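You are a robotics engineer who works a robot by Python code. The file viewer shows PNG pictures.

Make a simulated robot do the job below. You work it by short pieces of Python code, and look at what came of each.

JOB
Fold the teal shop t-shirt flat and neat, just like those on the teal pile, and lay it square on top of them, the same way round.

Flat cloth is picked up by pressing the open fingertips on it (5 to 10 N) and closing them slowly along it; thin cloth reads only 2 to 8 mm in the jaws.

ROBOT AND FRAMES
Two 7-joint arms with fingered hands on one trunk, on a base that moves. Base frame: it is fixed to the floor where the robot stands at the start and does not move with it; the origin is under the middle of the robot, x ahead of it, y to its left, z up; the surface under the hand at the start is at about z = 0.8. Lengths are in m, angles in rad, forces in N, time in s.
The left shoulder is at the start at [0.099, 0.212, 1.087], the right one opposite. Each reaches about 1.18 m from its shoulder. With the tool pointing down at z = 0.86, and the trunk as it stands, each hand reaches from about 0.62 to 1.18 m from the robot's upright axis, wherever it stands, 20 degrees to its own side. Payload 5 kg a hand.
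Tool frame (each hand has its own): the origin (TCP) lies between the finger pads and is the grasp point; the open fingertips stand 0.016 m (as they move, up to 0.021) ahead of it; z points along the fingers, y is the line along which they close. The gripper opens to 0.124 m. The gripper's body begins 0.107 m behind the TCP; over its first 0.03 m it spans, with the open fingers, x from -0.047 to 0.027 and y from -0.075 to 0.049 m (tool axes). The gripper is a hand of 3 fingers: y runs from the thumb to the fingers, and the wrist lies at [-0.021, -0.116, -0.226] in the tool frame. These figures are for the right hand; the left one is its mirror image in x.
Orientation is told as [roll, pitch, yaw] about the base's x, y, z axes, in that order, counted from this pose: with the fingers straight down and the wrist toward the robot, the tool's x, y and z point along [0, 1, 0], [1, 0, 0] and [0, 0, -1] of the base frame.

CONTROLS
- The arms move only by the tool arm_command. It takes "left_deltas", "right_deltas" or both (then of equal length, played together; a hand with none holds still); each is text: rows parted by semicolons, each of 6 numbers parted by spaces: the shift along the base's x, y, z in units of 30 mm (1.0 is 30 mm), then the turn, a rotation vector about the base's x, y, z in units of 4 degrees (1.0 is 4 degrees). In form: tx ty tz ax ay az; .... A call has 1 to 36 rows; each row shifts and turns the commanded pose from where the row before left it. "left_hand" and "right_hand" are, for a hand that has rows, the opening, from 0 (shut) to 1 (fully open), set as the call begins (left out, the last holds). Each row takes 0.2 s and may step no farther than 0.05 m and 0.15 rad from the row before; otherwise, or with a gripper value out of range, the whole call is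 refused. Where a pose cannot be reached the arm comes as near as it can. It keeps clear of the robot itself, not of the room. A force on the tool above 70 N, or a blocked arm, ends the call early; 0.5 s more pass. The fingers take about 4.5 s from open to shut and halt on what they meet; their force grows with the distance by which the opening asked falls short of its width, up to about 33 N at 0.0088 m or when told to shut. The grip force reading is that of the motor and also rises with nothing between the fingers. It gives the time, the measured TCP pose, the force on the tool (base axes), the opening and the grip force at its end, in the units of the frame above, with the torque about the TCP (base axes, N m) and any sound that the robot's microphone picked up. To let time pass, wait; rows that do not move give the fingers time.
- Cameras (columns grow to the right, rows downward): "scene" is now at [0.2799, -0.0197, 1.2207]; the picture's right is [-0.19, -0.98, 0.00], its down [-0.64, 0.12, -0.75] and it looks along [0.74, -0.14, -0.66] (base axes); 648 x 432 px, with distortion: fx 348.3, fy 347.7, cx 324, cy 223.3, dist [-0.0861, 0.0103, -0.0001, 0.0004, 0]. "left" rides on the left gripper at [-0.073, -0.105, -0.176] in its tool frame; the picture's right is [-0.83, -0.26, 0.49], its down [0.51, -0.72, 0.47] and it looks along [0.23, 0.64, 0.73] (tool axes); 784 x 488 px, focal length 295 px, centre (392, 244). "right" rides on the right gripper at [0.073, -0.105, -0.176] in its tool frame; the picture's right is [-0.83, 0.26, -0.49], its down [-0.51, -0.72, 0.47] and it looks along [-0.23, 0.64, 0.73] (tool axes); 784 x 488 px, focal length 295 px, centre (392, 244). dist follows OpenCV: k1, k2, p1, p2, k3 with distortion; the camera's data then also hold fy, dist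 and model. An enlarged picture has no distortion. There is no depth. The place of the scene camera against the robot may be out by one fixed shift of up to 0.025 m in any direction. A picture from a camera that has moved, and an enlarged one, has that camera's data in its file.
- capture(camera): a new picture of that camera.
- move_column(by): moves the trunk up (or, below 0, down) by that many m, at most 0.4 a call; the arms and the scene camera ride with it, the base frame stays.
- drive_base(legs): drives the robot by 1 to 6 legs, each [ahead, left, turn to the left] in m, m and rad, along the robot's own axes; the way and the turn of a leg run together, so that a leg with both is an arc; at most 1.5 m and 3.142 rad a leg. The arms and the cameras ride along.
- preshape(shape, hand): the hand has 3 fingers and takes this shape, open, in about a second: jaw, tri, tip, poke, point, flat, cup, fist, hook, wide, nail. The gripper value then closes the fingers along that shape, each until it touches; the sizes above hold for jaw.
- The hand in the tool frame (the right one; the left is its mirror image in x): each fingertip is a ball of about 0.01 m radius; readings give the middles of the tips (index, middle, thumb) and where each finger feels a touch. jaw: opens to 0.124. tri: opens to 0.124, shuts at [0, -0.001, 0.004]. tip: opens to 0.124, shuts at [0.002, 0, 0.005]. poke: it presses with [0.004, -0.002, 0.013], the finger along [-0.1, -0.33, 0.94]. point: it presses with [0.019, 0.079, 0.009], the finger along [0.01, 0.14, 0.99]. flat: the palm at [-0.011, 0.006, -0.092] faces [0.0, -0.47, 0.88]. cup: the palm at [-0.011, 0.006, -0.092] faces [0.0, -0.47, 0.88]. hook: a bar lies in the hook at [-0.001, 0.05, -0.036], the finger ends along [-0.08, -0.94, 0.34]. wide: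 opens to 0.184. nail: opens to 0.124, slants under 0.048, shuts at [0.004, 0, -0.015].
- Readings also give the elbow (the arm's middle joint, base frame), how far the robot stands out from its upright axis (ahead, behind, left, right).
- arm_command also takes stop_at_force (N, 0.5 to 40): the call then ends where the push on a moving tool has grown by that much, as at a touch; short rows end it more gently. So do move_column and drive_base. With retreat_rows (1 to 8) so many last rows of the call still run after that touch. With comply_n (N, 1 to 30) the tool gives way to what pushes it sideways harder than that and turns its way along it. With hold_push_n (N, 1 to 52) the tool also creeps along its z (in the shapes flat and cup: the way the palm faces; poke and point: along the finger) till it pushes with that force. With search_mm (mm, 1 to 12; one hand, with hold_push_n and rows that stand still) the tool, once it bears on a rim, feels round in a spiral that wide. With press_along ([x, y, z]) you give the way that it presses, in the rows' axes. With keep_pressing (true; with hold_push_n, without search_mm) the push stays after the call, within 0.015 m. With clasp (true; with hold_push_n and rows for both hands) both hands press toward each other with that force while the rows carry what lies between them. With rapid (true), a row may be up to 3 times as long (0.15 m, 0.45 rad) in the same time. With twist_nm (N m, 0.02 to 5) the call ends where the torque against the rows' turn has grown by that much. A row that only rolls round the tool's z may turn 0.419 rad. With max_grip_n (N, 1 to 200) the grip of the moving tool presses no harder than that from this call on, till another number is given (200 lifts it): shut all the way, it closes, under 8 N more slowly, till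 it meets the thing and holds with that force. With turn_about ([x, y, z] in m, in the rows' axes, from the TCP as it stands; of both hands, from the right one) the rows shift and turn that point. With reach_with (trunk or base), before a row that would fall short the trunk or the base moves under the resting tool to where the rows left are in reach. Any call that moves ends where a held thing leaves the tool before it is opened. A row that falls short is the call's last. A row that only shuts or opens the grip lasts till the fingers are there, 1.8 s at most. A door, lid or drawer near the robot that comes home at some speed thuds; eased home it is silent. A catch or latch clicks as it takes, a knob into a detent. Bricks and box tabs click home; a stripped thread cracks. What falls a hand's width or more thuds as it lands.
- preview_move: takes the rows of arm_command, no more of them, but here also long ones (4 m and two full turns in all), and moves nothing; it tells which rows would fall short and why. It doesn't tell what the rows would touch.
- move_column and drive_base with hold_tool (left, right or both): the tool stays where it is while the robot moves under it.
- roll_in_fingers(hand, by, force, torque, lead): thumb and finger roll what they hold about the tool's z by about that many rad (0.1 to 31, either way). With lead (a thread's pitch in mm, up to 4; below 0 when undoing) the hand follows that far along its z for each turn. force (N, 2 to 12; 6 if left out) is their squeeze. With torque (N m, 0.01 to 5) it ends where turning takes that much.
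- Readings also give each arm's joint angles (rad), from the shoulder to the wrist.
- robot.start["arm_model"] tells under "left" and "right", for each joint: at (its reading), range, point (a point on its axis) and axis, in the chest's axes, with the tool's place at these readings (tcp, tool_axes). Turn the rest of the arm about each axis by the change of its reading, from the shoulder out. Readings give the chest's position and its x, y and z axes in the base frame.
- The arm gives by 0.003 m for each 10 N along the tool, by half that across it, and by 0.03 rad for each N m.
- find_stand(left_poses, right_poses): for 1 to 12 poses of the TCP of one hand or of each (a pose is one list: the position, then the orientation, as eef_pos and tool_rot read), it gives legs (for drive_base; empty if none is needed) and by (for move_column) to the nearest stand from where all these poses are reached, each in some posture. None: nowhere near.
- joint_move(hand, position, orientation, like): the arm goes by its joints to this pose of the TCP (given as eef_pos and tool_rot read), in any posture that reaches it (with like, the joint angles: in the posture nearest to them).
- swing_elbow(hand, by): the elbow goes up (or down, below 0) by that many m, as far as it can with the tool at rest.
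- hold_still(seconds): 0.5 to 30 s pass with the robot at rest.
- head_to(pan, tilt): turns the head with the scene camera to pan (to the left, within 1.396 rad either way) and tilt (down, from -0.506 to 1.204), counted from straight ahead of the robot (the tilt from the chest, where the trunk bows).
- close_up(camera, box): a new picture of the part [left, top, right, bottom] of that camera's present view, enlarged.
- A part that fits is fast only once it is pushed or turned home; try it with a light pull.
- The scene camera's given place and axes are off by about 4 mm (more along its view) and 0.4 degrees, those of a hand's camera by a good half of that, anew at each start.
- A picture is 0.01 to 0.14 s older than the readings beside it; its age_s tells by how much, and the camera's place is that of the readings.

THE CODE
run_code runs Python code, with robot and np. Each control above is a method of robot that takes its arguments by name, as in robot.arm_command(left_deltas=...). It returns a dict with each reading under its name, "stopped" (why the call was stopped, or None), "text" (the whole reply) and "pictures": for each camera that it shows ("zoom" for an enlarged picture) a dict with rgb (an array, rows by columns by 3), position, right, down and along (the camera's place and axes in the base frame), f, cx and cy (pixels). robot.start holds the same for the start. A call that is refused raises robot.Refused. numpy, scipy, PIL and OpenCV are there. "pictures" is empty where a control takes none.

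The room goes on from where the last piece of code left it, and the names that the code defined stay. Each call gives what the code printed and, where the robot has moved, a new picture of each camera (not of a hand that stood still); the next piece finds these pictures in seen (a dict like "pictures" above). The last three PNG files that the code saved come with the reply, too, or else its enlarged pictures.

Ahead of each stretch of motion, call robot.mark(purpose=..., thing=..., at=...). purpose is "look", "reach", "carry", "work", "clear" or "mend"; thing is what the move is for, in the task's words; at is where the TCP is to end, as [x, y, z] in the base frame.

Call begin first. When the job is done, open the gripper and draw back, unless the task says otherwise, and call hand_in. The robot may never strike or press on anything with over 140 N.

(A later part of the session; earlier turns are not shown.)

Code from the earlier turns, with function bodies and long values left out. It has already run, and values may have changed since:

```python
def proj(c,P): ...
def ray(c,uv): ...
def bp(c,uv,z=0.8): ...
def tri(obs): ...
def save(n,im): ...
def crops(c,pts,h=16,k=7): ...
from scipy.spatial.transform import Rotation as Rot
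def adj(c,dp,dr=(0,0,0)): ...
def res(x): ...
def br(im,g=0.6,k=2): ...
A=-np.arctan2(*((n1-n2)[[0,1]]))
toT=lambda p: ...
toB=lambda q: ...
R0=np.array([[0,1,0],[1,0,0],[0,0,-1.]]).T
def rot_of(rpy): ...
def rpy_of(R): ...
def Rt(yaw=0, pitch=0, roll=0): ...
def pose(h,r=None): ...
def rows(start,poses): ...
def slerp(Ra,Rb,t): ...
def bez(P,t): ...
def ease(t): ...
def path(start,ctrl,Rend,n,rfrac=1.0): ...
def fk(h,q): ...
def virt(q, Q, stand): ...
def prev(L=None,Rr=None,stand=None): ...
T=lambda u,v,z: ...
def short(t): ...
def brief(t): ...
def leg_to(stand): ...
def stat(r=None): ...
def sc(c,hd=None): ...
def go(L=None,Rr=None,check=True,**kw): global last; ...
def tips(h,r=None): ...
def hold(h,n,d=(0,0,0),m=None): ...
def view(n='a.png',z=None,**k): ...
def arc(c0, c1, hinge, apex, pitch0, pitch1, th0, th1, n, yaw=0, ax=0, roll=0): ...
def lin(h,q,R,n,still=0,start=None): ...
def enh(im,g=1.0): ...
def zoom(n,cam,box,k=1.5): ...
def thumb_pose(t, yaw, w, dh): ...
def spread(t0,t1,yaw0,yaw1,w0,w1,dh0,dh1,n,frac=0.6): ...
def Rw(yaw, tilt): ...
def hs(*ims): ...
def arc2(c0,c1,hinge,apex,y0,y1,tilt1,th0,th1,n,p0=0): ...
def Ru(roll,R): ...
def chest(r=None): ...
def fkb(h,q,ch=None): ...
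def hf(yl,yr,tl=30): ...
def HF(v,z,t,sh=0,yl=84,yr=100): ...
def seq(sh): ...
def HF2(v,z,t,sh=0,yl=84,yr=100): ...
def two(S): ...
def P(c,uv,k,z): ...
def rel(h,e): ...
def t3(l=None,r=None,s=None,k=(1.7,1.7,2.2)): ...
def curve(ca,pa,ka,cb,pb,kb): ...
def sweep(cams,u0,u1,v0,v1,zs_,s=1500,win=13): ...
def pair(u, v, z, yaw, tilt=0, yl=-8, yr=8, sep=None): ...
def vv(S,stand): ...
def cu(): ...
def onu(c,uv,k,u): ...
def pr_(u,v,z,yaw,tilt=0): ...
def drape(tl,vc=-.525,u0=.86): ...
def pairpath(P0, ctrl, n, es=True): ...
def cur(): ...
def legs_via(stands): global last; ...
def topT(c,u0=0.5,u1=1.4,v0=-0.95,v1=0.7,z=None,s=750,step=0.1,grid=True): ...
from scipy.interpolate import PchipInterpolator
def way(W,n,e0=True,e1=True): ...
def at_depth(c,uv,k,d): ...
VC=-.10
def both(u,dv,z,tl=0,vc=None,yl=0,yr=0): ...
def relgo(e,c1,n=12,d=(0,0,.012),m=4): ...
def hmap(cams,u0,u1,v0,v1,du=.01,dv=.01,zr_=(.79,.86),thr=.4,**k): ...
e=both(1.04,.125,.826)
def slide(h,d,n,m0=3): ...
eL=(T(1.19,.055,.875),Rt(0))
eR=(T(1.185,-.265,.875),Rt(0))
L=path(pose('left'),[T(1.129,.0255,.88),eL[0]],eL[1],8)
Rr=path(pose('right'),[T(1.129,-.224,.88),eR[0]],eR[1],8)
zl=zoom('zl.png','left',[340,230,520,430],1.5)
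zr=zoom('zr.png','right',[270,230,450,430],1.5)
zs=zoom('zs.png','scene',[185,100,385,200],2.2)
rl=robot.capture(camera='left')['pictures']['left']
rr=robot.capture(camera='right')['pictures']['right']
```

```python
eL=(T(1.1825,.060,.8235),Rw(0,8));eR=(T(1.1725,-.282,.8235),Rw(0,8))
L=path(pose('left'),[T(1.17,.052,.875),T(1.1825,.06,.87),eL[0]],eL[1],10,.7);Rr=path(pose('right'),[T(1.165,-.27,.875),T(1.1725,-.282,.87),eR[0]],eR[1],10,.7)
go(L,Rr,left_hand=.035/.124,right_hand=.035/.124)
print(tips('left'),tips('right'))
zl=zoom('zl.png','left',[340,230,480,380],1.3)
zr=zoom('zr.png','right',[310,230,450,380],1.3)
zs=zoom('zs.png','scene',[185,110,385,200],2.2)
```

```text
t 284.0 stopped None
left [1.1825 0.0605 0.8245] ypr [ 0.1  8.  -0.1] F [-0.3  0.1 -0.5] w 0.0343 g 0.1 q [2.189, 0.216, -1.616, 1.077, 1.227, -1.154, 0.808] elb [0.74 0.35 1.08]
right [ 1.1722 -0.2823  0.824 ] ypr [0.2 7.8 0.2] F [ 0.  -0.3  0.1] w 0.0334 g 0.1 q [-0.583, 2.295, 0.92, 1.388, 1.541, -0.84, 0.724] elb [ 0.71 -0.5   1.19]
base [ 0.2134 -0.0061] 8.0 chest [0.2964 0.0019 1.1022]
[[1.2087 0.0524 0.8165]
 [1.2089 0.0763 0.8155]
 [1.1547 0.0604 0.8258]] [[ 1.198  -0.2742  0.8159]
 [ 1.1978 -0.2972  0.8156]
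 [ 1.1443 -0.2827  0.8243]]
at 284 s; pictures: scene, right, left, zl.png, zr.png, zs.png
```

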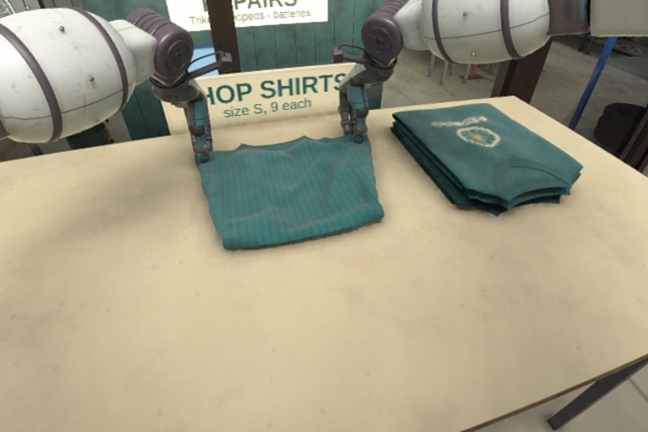

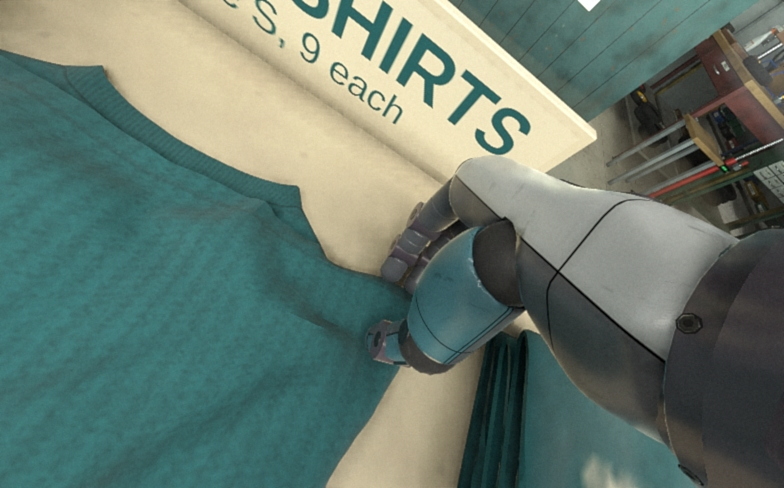

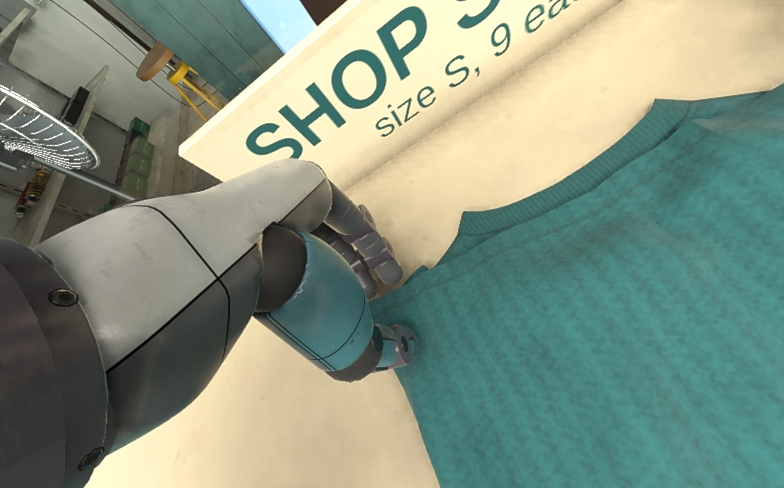

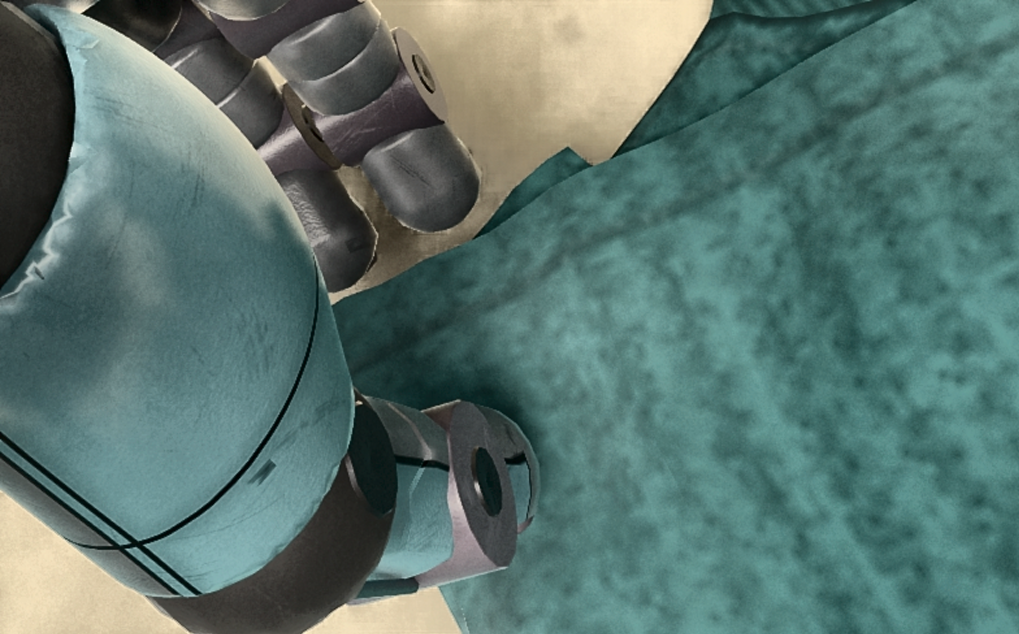

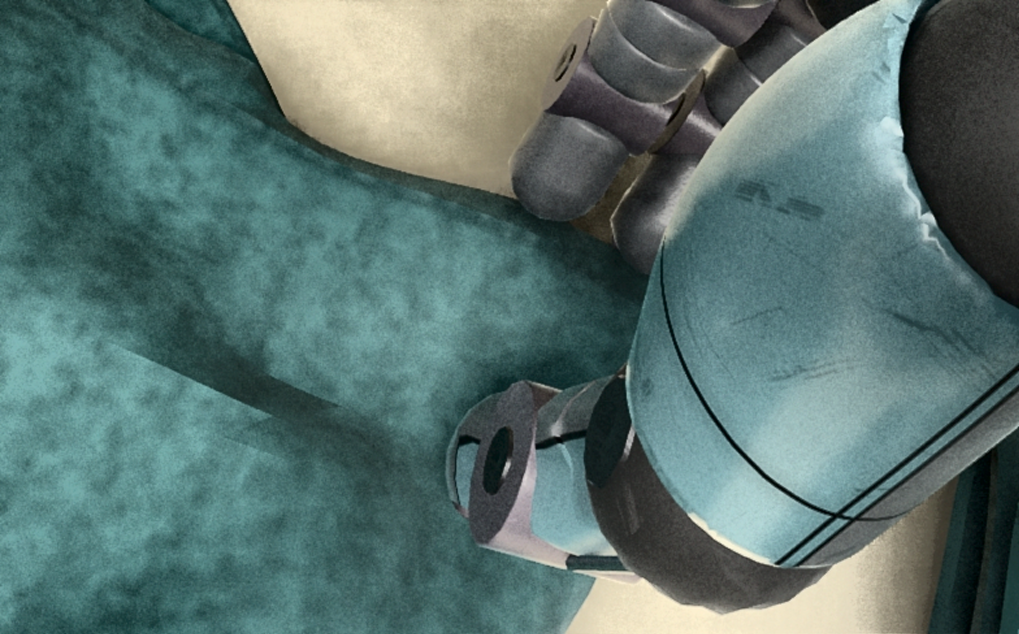

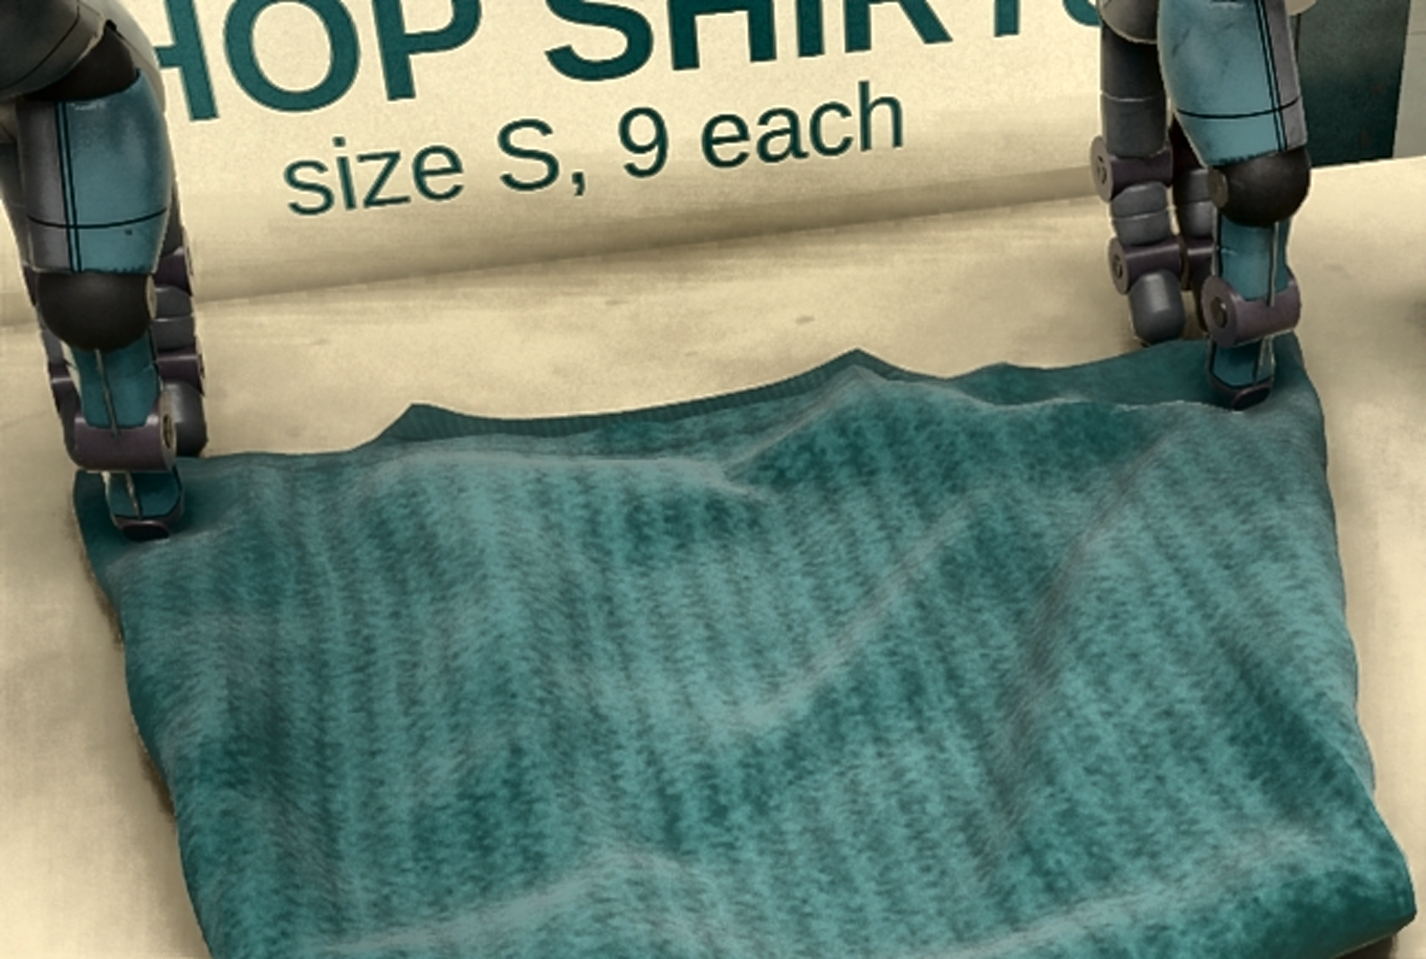

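```python
go(hold('left',3,d=(0,0,-.0045),m=2),hold('right',3,d=(0,0,-.0042),m=2),hold_push_n=2.5)
print(tips('left'),tips('right'))
def closepath(h,d,R,n,m):
    p,R0_=pose(h);return [(p+toB(d)*min(1,(i+1)/m),slerp(R0_,R,min(1,(i+1)/m))) for i in range(n)]
go(closepath('left',(.017,0,-.002),Rw(0,3),10,6),closepath('right',(.017,0,-.002),Rw(0,3),10,6),hold_push_n=3,left_hand=0,right_hand=0)
print(tips('left'),tips('right'))
zl=zoom('zl.png','left',[340,230,480,380],1.3)
zr=zoom('zr.png','right',[310,230,450,380],1.3)
zs=zoom('zs.png','scene',[185,110,385,200],2.2)
```

```text
t 285.2 stopped None
left [1.1822 0.0604 0.8172] ypr [ 0.   8.  -0.1] F [-0.1  0.3  0.3] w 0.0346 g 0.0 q [2.178, 0.216, -1.616, 1.075, 1.22, -1.147, 0.81] elb [0.74 0.35 1.08]
right [ 1.1721 -0.2821  0.8179] ypr [0.2 7.7 0.1] F [ 0.4 -0.4  2.9] w 0.0334 g 0.1 q [-0.59, 2.297, 0.916, 1.388, 1.534, -0.831, 0.731] elb [ 0.71 -0.5   1.19]
base [ 0.2134 -0.0061] 8.0 chest [0.2961 0.002  1.1023]
  > left_touch: [[-0.014, 0.0274, 0.0158], -, -]
[[1.2084 0.0523 0.8092]
 [1.2087 0.0762 0.8082]
 [1.1544 0.0604 0.8185]] [[ 1.1979 -0.274   0.8098]
 [ 1.1978 -0.297   0.8096]
 [ 1.1443 -0.2825  0.8181]]
t 287.7 stopped None
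left [1.1982 0.0601 0.8182] ypr [ 0.1  3.1 -0.2] F [-0.6  1.7  3.8] w 0.0 g 32.8 q [2.173, 0.223, -1.623, 1.091, 1.141, -1.084, 0.857] elb [0.74 0.35 1.08]
right [ 1.189  -0.2818  0.8156] ypr [-0.1  3.2 -0.2] F [-0.4  0.1  2.9] w 0.0 g 33.0 q [-0.595, 2.302, 0.901, 1.391, 1.445, -0.763, 0.806] elb [ 0.71 -0.49  1.19]
base [ 0.2134 -0.0061] 8.0 chest [0.2956 0.0024 1.1022]
[[1.2016 0.0509 0.8131]
 [1.1993 0.0767 0.8141]
 [1.1801 0.0585 0.8151]] [[ 1.1901 -0.2725  0.8099]
 [ 1.1914 -0.296   0.8129]
 [ 1.1784 -0.2826  0.8134]]
at 289 s; pictures: scene, right, left, zl.png, zr.png, zs.png
```

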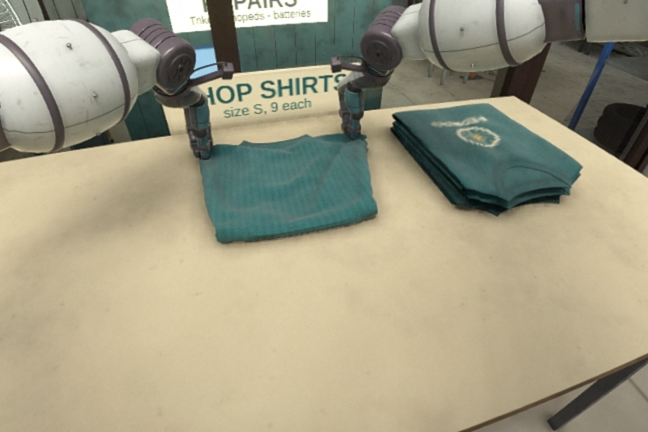

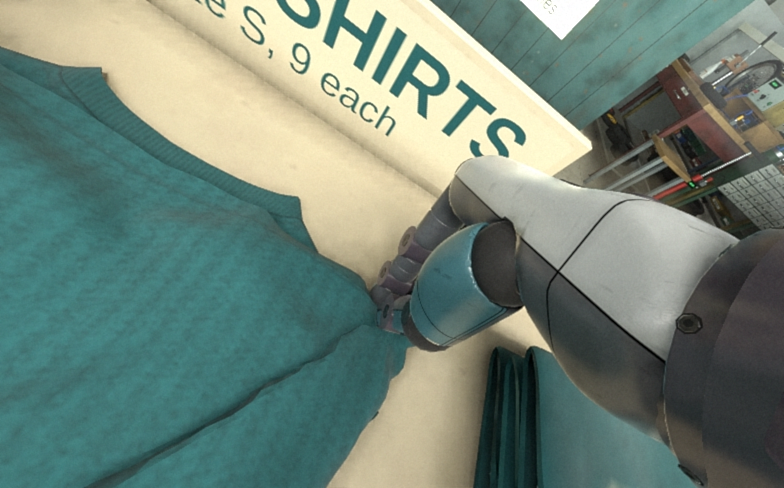

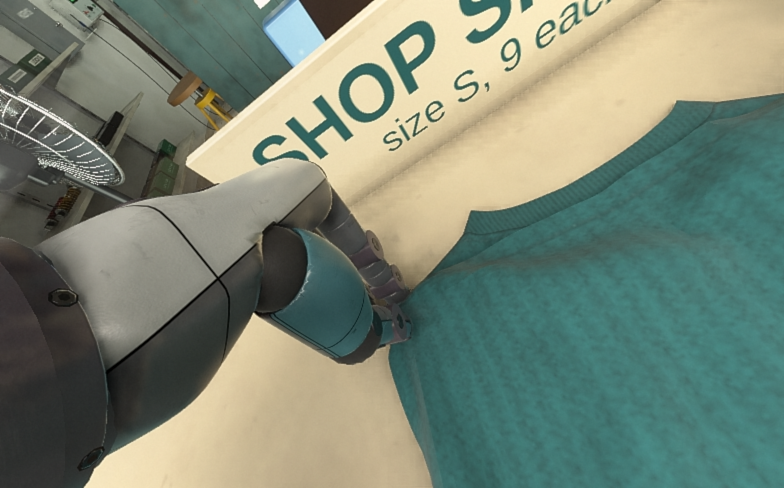

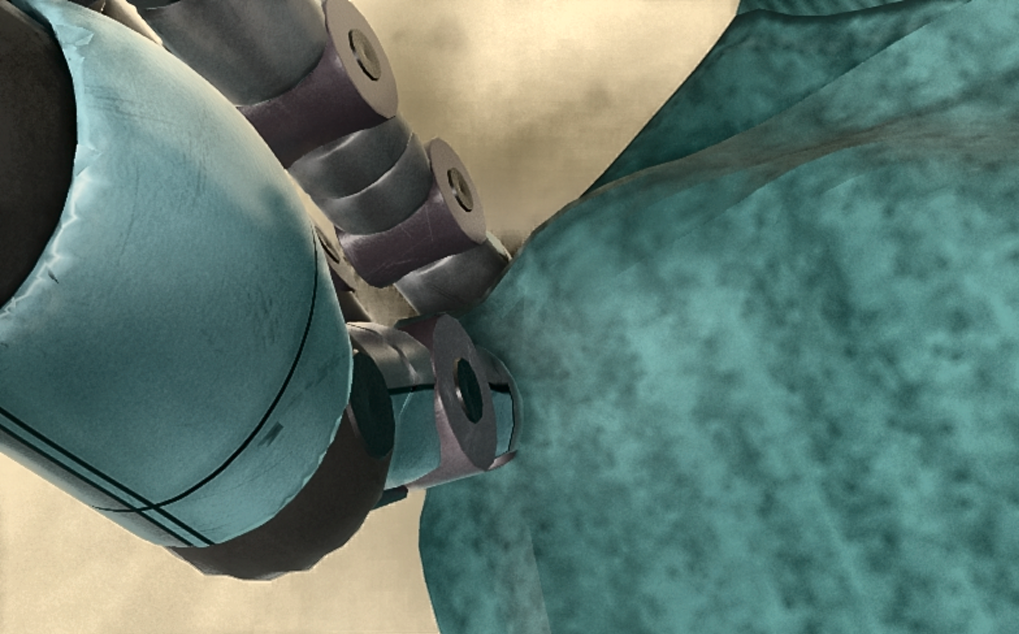

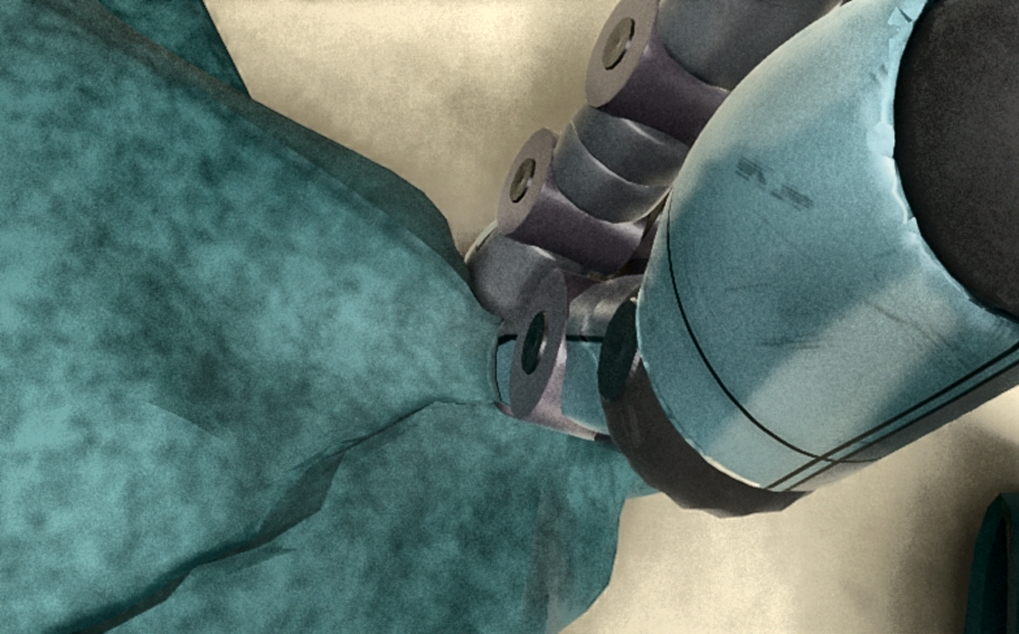

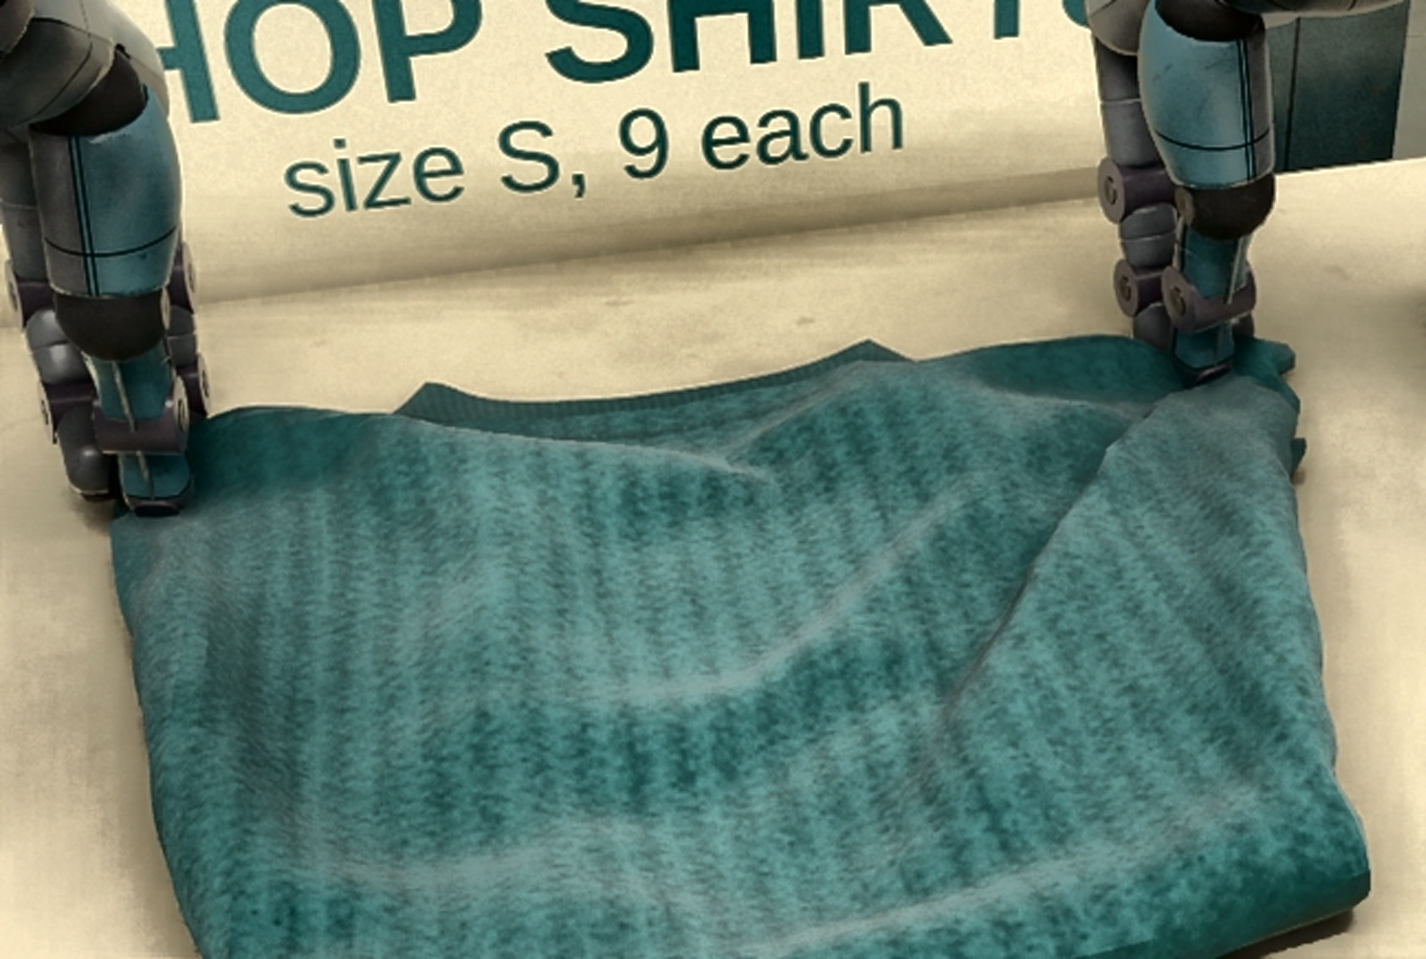

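```python
pL,pR=pose('left')[0],pose('right')[0]
L=path(pose('left'),[pL+toB((-.003,0,.04)),pL+toB((-.03,0,.085))],Rw(0,0),7)
Rr=path(pose('right'),[pR+toB((-.003,0,.04)),pR+toB((-.03,0,.087))],Rw(0,0),7)
go(L,Rr)
zs=zoom('zs.png','scene',[170,90,410,260],2.0)
```

```text
t 295.6 stopped None
left [1.1686 0.06   0.9008] ypr [-0.3  0.1  0.1] F [-0.4  0.1 -0.7] w 0.0 g 32.8 q [2.258, 0.302, -1.59, 1.276, 1.122, -1.169, 0.932] elb [0.73 0.39 1.12]
right [ 1.1584 -0.2823  0.9003] ypr [0.  0.3 0.1] F [-0.2 -0.3 -0.2] w 0.0 g 33.1 q [-0.436, 2.222, 0.89, 1.543, 1.403, -0.841, 0.857] elb [ 0.67 -0.53  1.22]
base [ 0.2133 -0.0061] 8.0 chest [0.2963 0.0022 1.102 ]
at 296 s; pictures: scene, right, left, zs.png
```

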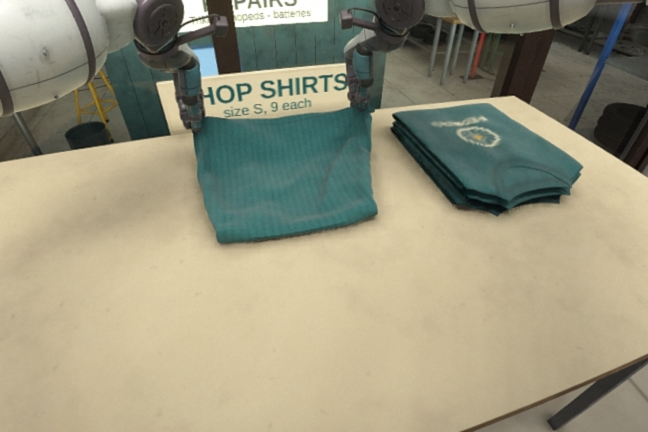

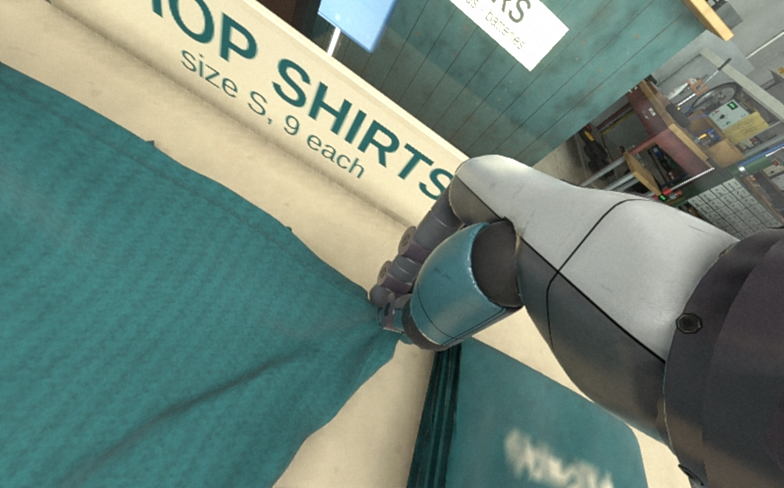

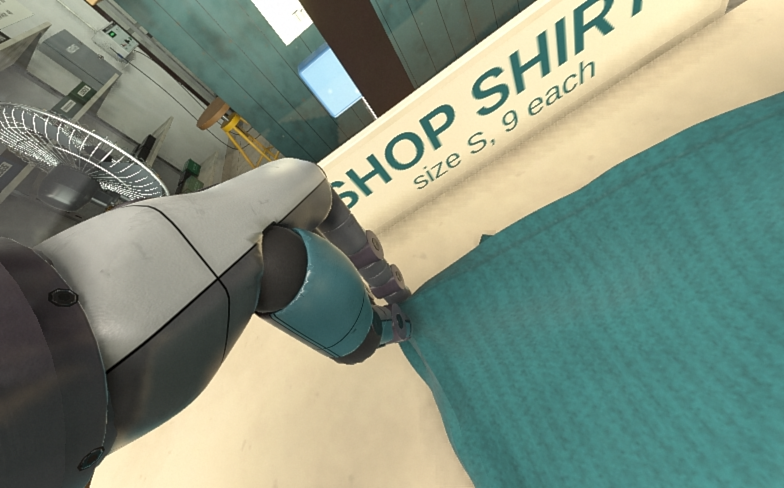

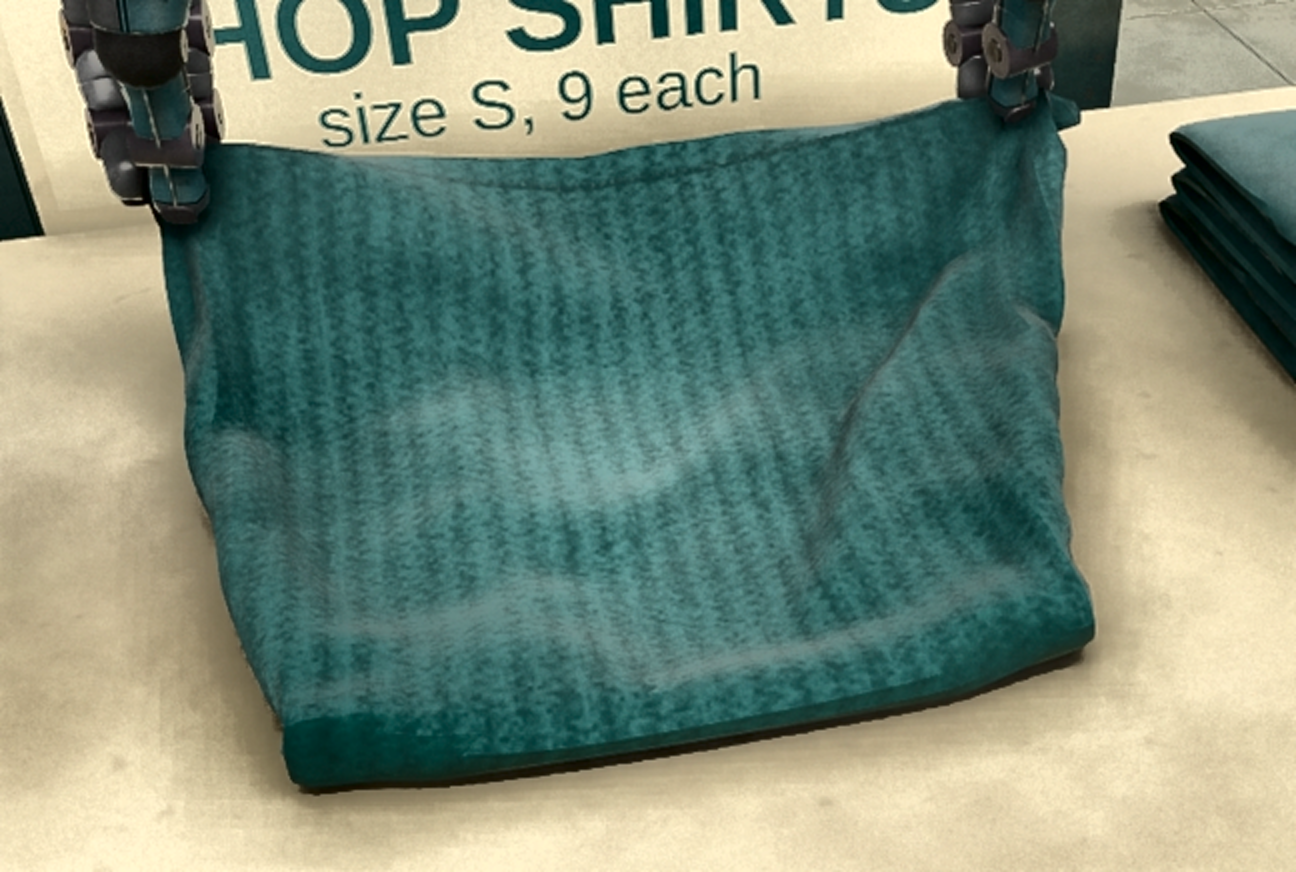

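```python
rl=robot.capture(camera='left')['pictures']['left'];rr=robot.capture(camera='right')['pictures']['right']
print('tips if on table',P(rl,(483,234),1,.80),P(rr,(153,141),1,.80),P(rr,(289,227),1,.80))
print(toT(tri([(rl,(483,234)),(rr,(153,141))])[0]))
def keep2(W,n):
    # both hands keep their present offset from the middle; W: (u,v,z,tilt) of the middle
    a,b=toT(pose('left')[0]),toT(pose('right')[0]);o=(a-b)/2;o[2]=0;c=(a+b)/2
    e=Rot.from_matrix(pose('left')[1]@R0.T).as_euler('ZYX');t0=np.degrees(e[1])
    W=np.array([[*c,t0]]+[list(w) for w in W],float);s=np.r_[0,np.cumsum(np.linalg.norm(np.diff(W[:,:3],axis=0),axis=1)+1e-6)];f=PchipInterpolator(s,W)
    yl=[round(np.degrees(Rot.from_matrix(pose(h)[1]@R0.T).as_euler('ZYX')[0]-A)) for h in('left','right')]
    S=[f(s[-1]*ease(i/n)) for i in range(1,n+1)]
    return [(T(*(w[:3]+o)),Rw(yl[0],w[3])) for w in S],[(T(*(w[:3]-o)),Rw(yl[1],w[3])) for w in S]
print(cur())
```

```text
tips if on table [ 1.2495 -0.0258  0.8   ] [ 1.2471 -0.033   0.8   ] [ 1.2387 -0.182   0.8   ]
[ 1.2552 -0.0262  0.7899]
[np.float64(1.163511184199319), np.float64(-0.11115938666211529), np.float64(0.90055), np.float64(-1.7009344291053878), 0]
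at 300 s; pictures: none, as the robot has not moved
```

```python
L,Rr=keep2([(1.11,-.108,.97,-3),(1.035,-.105,1.035,-8)],9)
go(L,Rr)
last=robot.drive_base(legs=[leg_to((.2133-.28,-.0061,8))]);stat()
for tl in(-20,-15,-10):
    L,Rr=keep2([(.68,-.10,.95,-12),(.62,-.10,.875,tl),(.595,-.10,.835,tl)],12)
    print(tl,brief(prev(L,Rr)))
zs=zoom('zs.png','scene',[130,40,470,330],2.0)
```

```text
t 303.4 stopped None
left [1.0401 0.066  1.0357] ypr [ 0.2 -8.1 -0.1] F [-0.6 -0.2 -0.9] w 0.0 g 32.3 q [2.431, 0.504, -1.543, 1.763, 1.077, -1.34, 1.19] elb [0.68 0.47 1.19]
right [ 1.0298 -0.2755  1.0366] ypr [-0.1 -8.2  0.1] F [ 0.  -0.1 -0.3] w 0.0 g 33.0 q [-0.131, 1.984, 0.925, 1.969, 1.244, -1.079, 1.018] elb [ 0.56 -0.6   1.23]
base [ 0.2134 -0.0061] 8.0 chest [0.2965 0.0022 1.1018]
t 306.0 stopped None
left [0.7594 0.0655 1.0367] ypr [ 0.1 -8.2 -0.1] F [-0.6  0.1 -0.9] w 0.0 g 33.1 q [2.431, 0.504, -1.543, 1.763, 1.075, -1.34, 1.19] elb [0.4  0.47 1.19]
right [ 0.7483 -0.276   1.0374] ypr [-0.2 -8.2  0.1] F [-0.2 -0.2 -0.3] w 0.0 g 33.5 q [-0.131, 1.984, 0.925, 1.969, 1.244, -1.077, 1.018] elb [ 0.28 -0.6   1.23]
base [-0.0655 -0.0053] 7.7 chest [0.0157 0.0031 1.102 ]
-20 OK
-15 OK
-10 OK
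at 307 s; pictures: scene, right, left, zs.png
```

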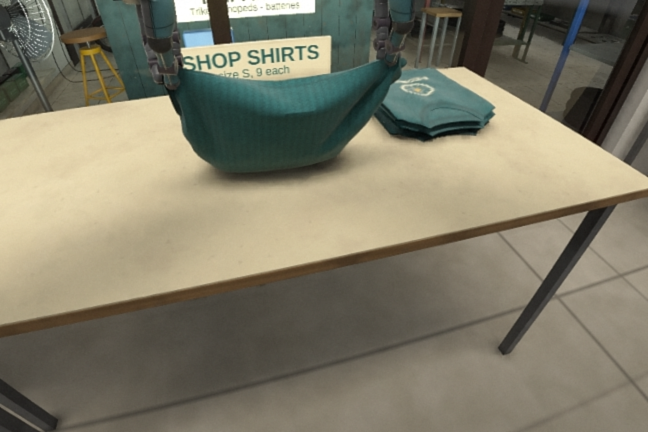

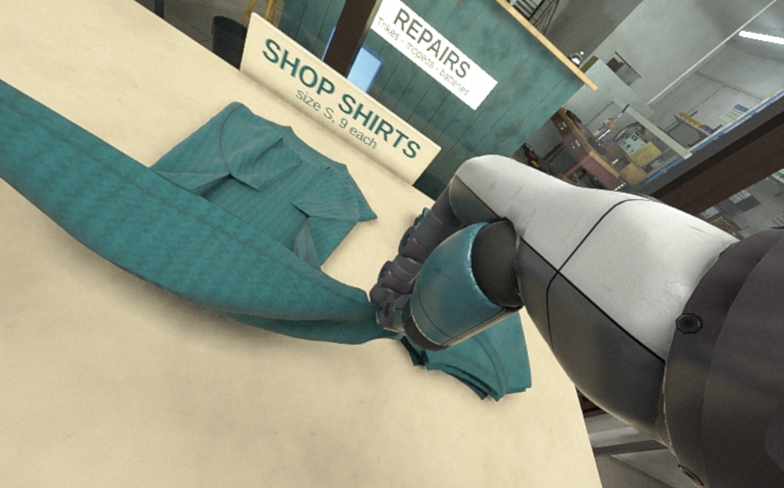

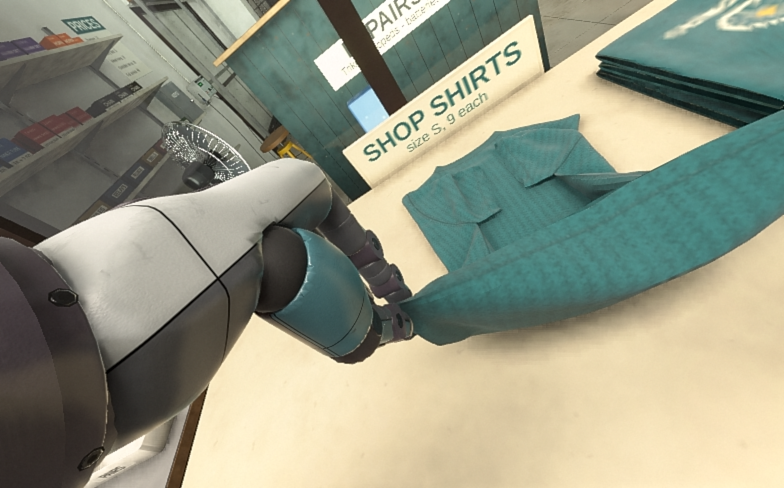

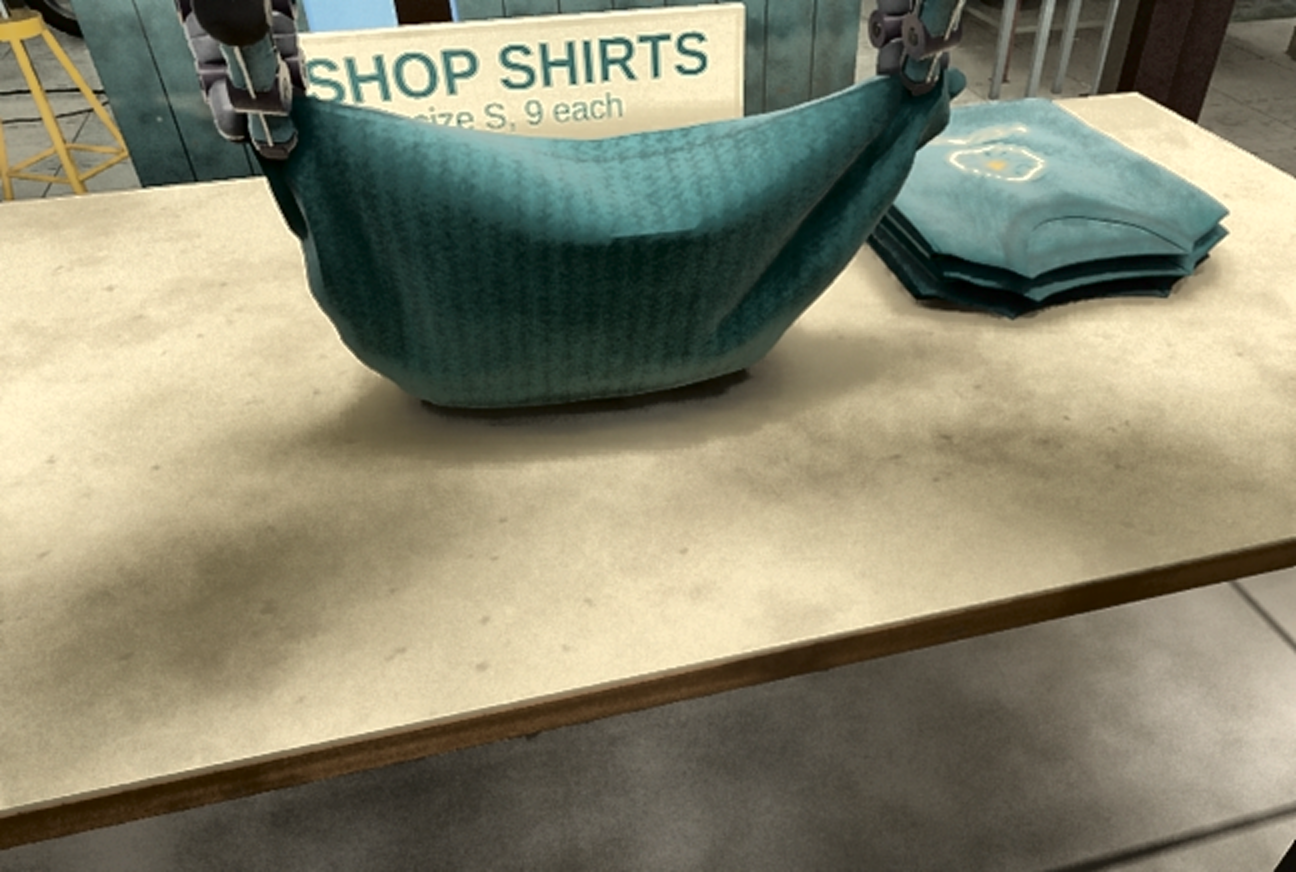

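```python
L,Rr=keep2([(.68,-.10,.95,-14),(.615,-.10,.875,-22),(.585,-.10,.832,-24)],13)
print(brief(prev(L,Rr)))
go(L,Rr)
zs=zoom('zs.png','scene',[130,80,470,330],2.0)
view('a.png',z=0.805,u0=0.5,u1=1.35,v0=-0.40,v1=0.2,s=1150)
```

```text
r:row 12, 13 (row 12: joint 4 at its end (1 is at the shoulder); short by 0.007 m and 0
['right hand would fall short: row 12, 13 (row 12: joint 4 at its end (1 is at the shoulder); short by 0.007 m and 0.0 rad; the last pose is in reach with the trunk moved by 0.05 m; with reach_with the robot looks for a place from which the rows are in reach)']
Traceback (most recent call last):
  File "code131", line 4, in <module>
    go(L,Rr)
    ~~^^^^^^
  File "code13", line 9, in go
    if 'every row' not in t: print(short(t));raise RuntimeError('not in reach')
                                             ^^^^^^^^^^^^^^^^^^^^^^^^^^^^^^^^^^
RuntimeError: not in reach
at 307 s; pictures: scene
```

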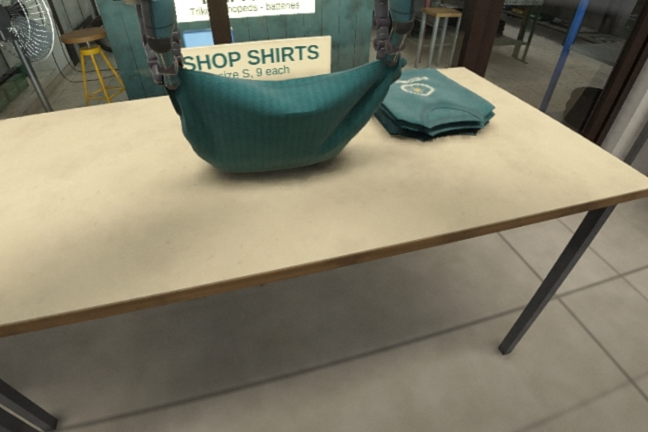

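```python
L,Rr=keep2([(.68,-.10,.95,-12),(.615,-.10,.875,-16),(.585,-.10,.832,-17)],13)
go(L,Rr)
zs=zoom('zs.png','scene',[130,80,470,330],2.0)
view('a.png',z=0.805,u0=0.5,u1=1.35,v0=-0.40,v1=0.2,s=1150)
```

```text
t 310.8 stopped None
left [0.5915 0.0712 0.8314] ypr [  0.  -17.2   0.2] F [-0.4  0.2 -0.3] w 0.0 g 33.1 q [2.182, 0.648, -1.758, 2.318, 0.475, -1.475, 1.663] elb [0.37 0.53 1.08]
right [ 0.5812 -0.2707  0.831 ] ypr [ -0.  -17.   -0.2] F [ 0.1 -0.2 -0.3] w 0.0 g 32.6 q [-0.33, 1.642, 0.702, 2.494, 0.431, -1.11, 1.461] elb [ 0.19 -0.67  1.1 ]
base [-0.0656 -0.0053] 7.7 chest [0.0167 0.0033 1.1019]
at 311 s; pictures: scene, right, left, zs.png, a.png
```

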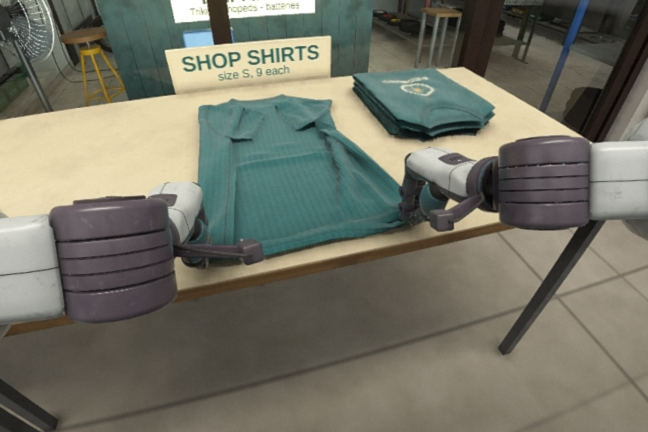

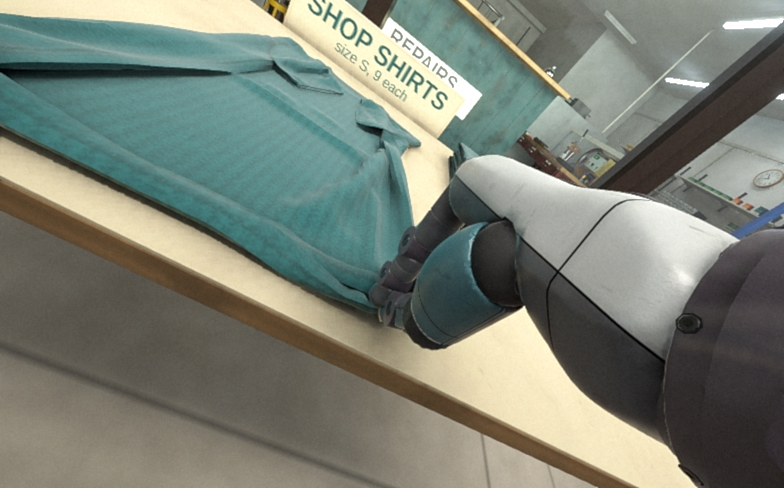

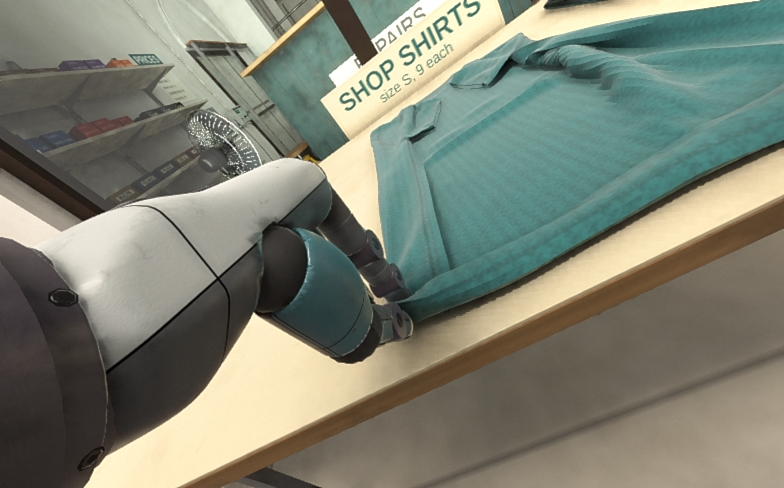

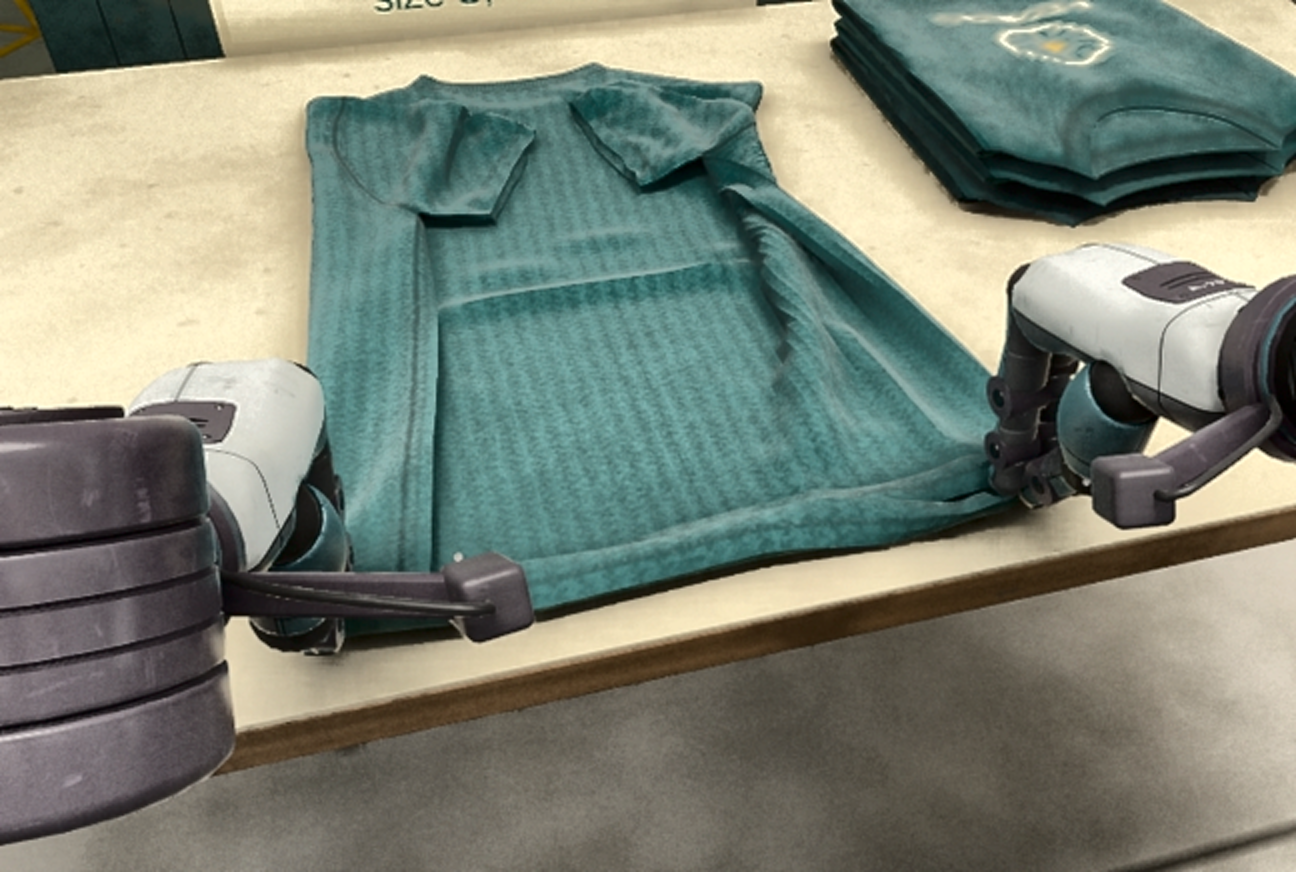

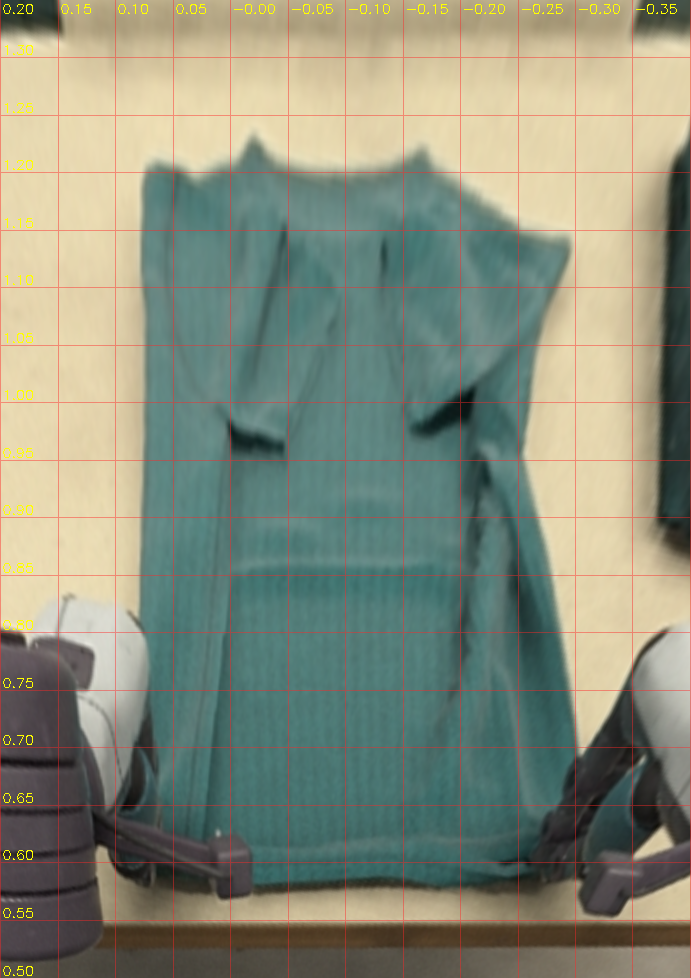

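```python
zs=zoom('zs.png','scene',[300,110,430,250],2.0)
zr=zoom('zr.png','right',[230,90,450,340],1.9)
zl=zoom('zl.png','left',[440,0,784,200],1.7)
```

```text
at 311 s; pictures: zs.png, zr.png, zl.png
```

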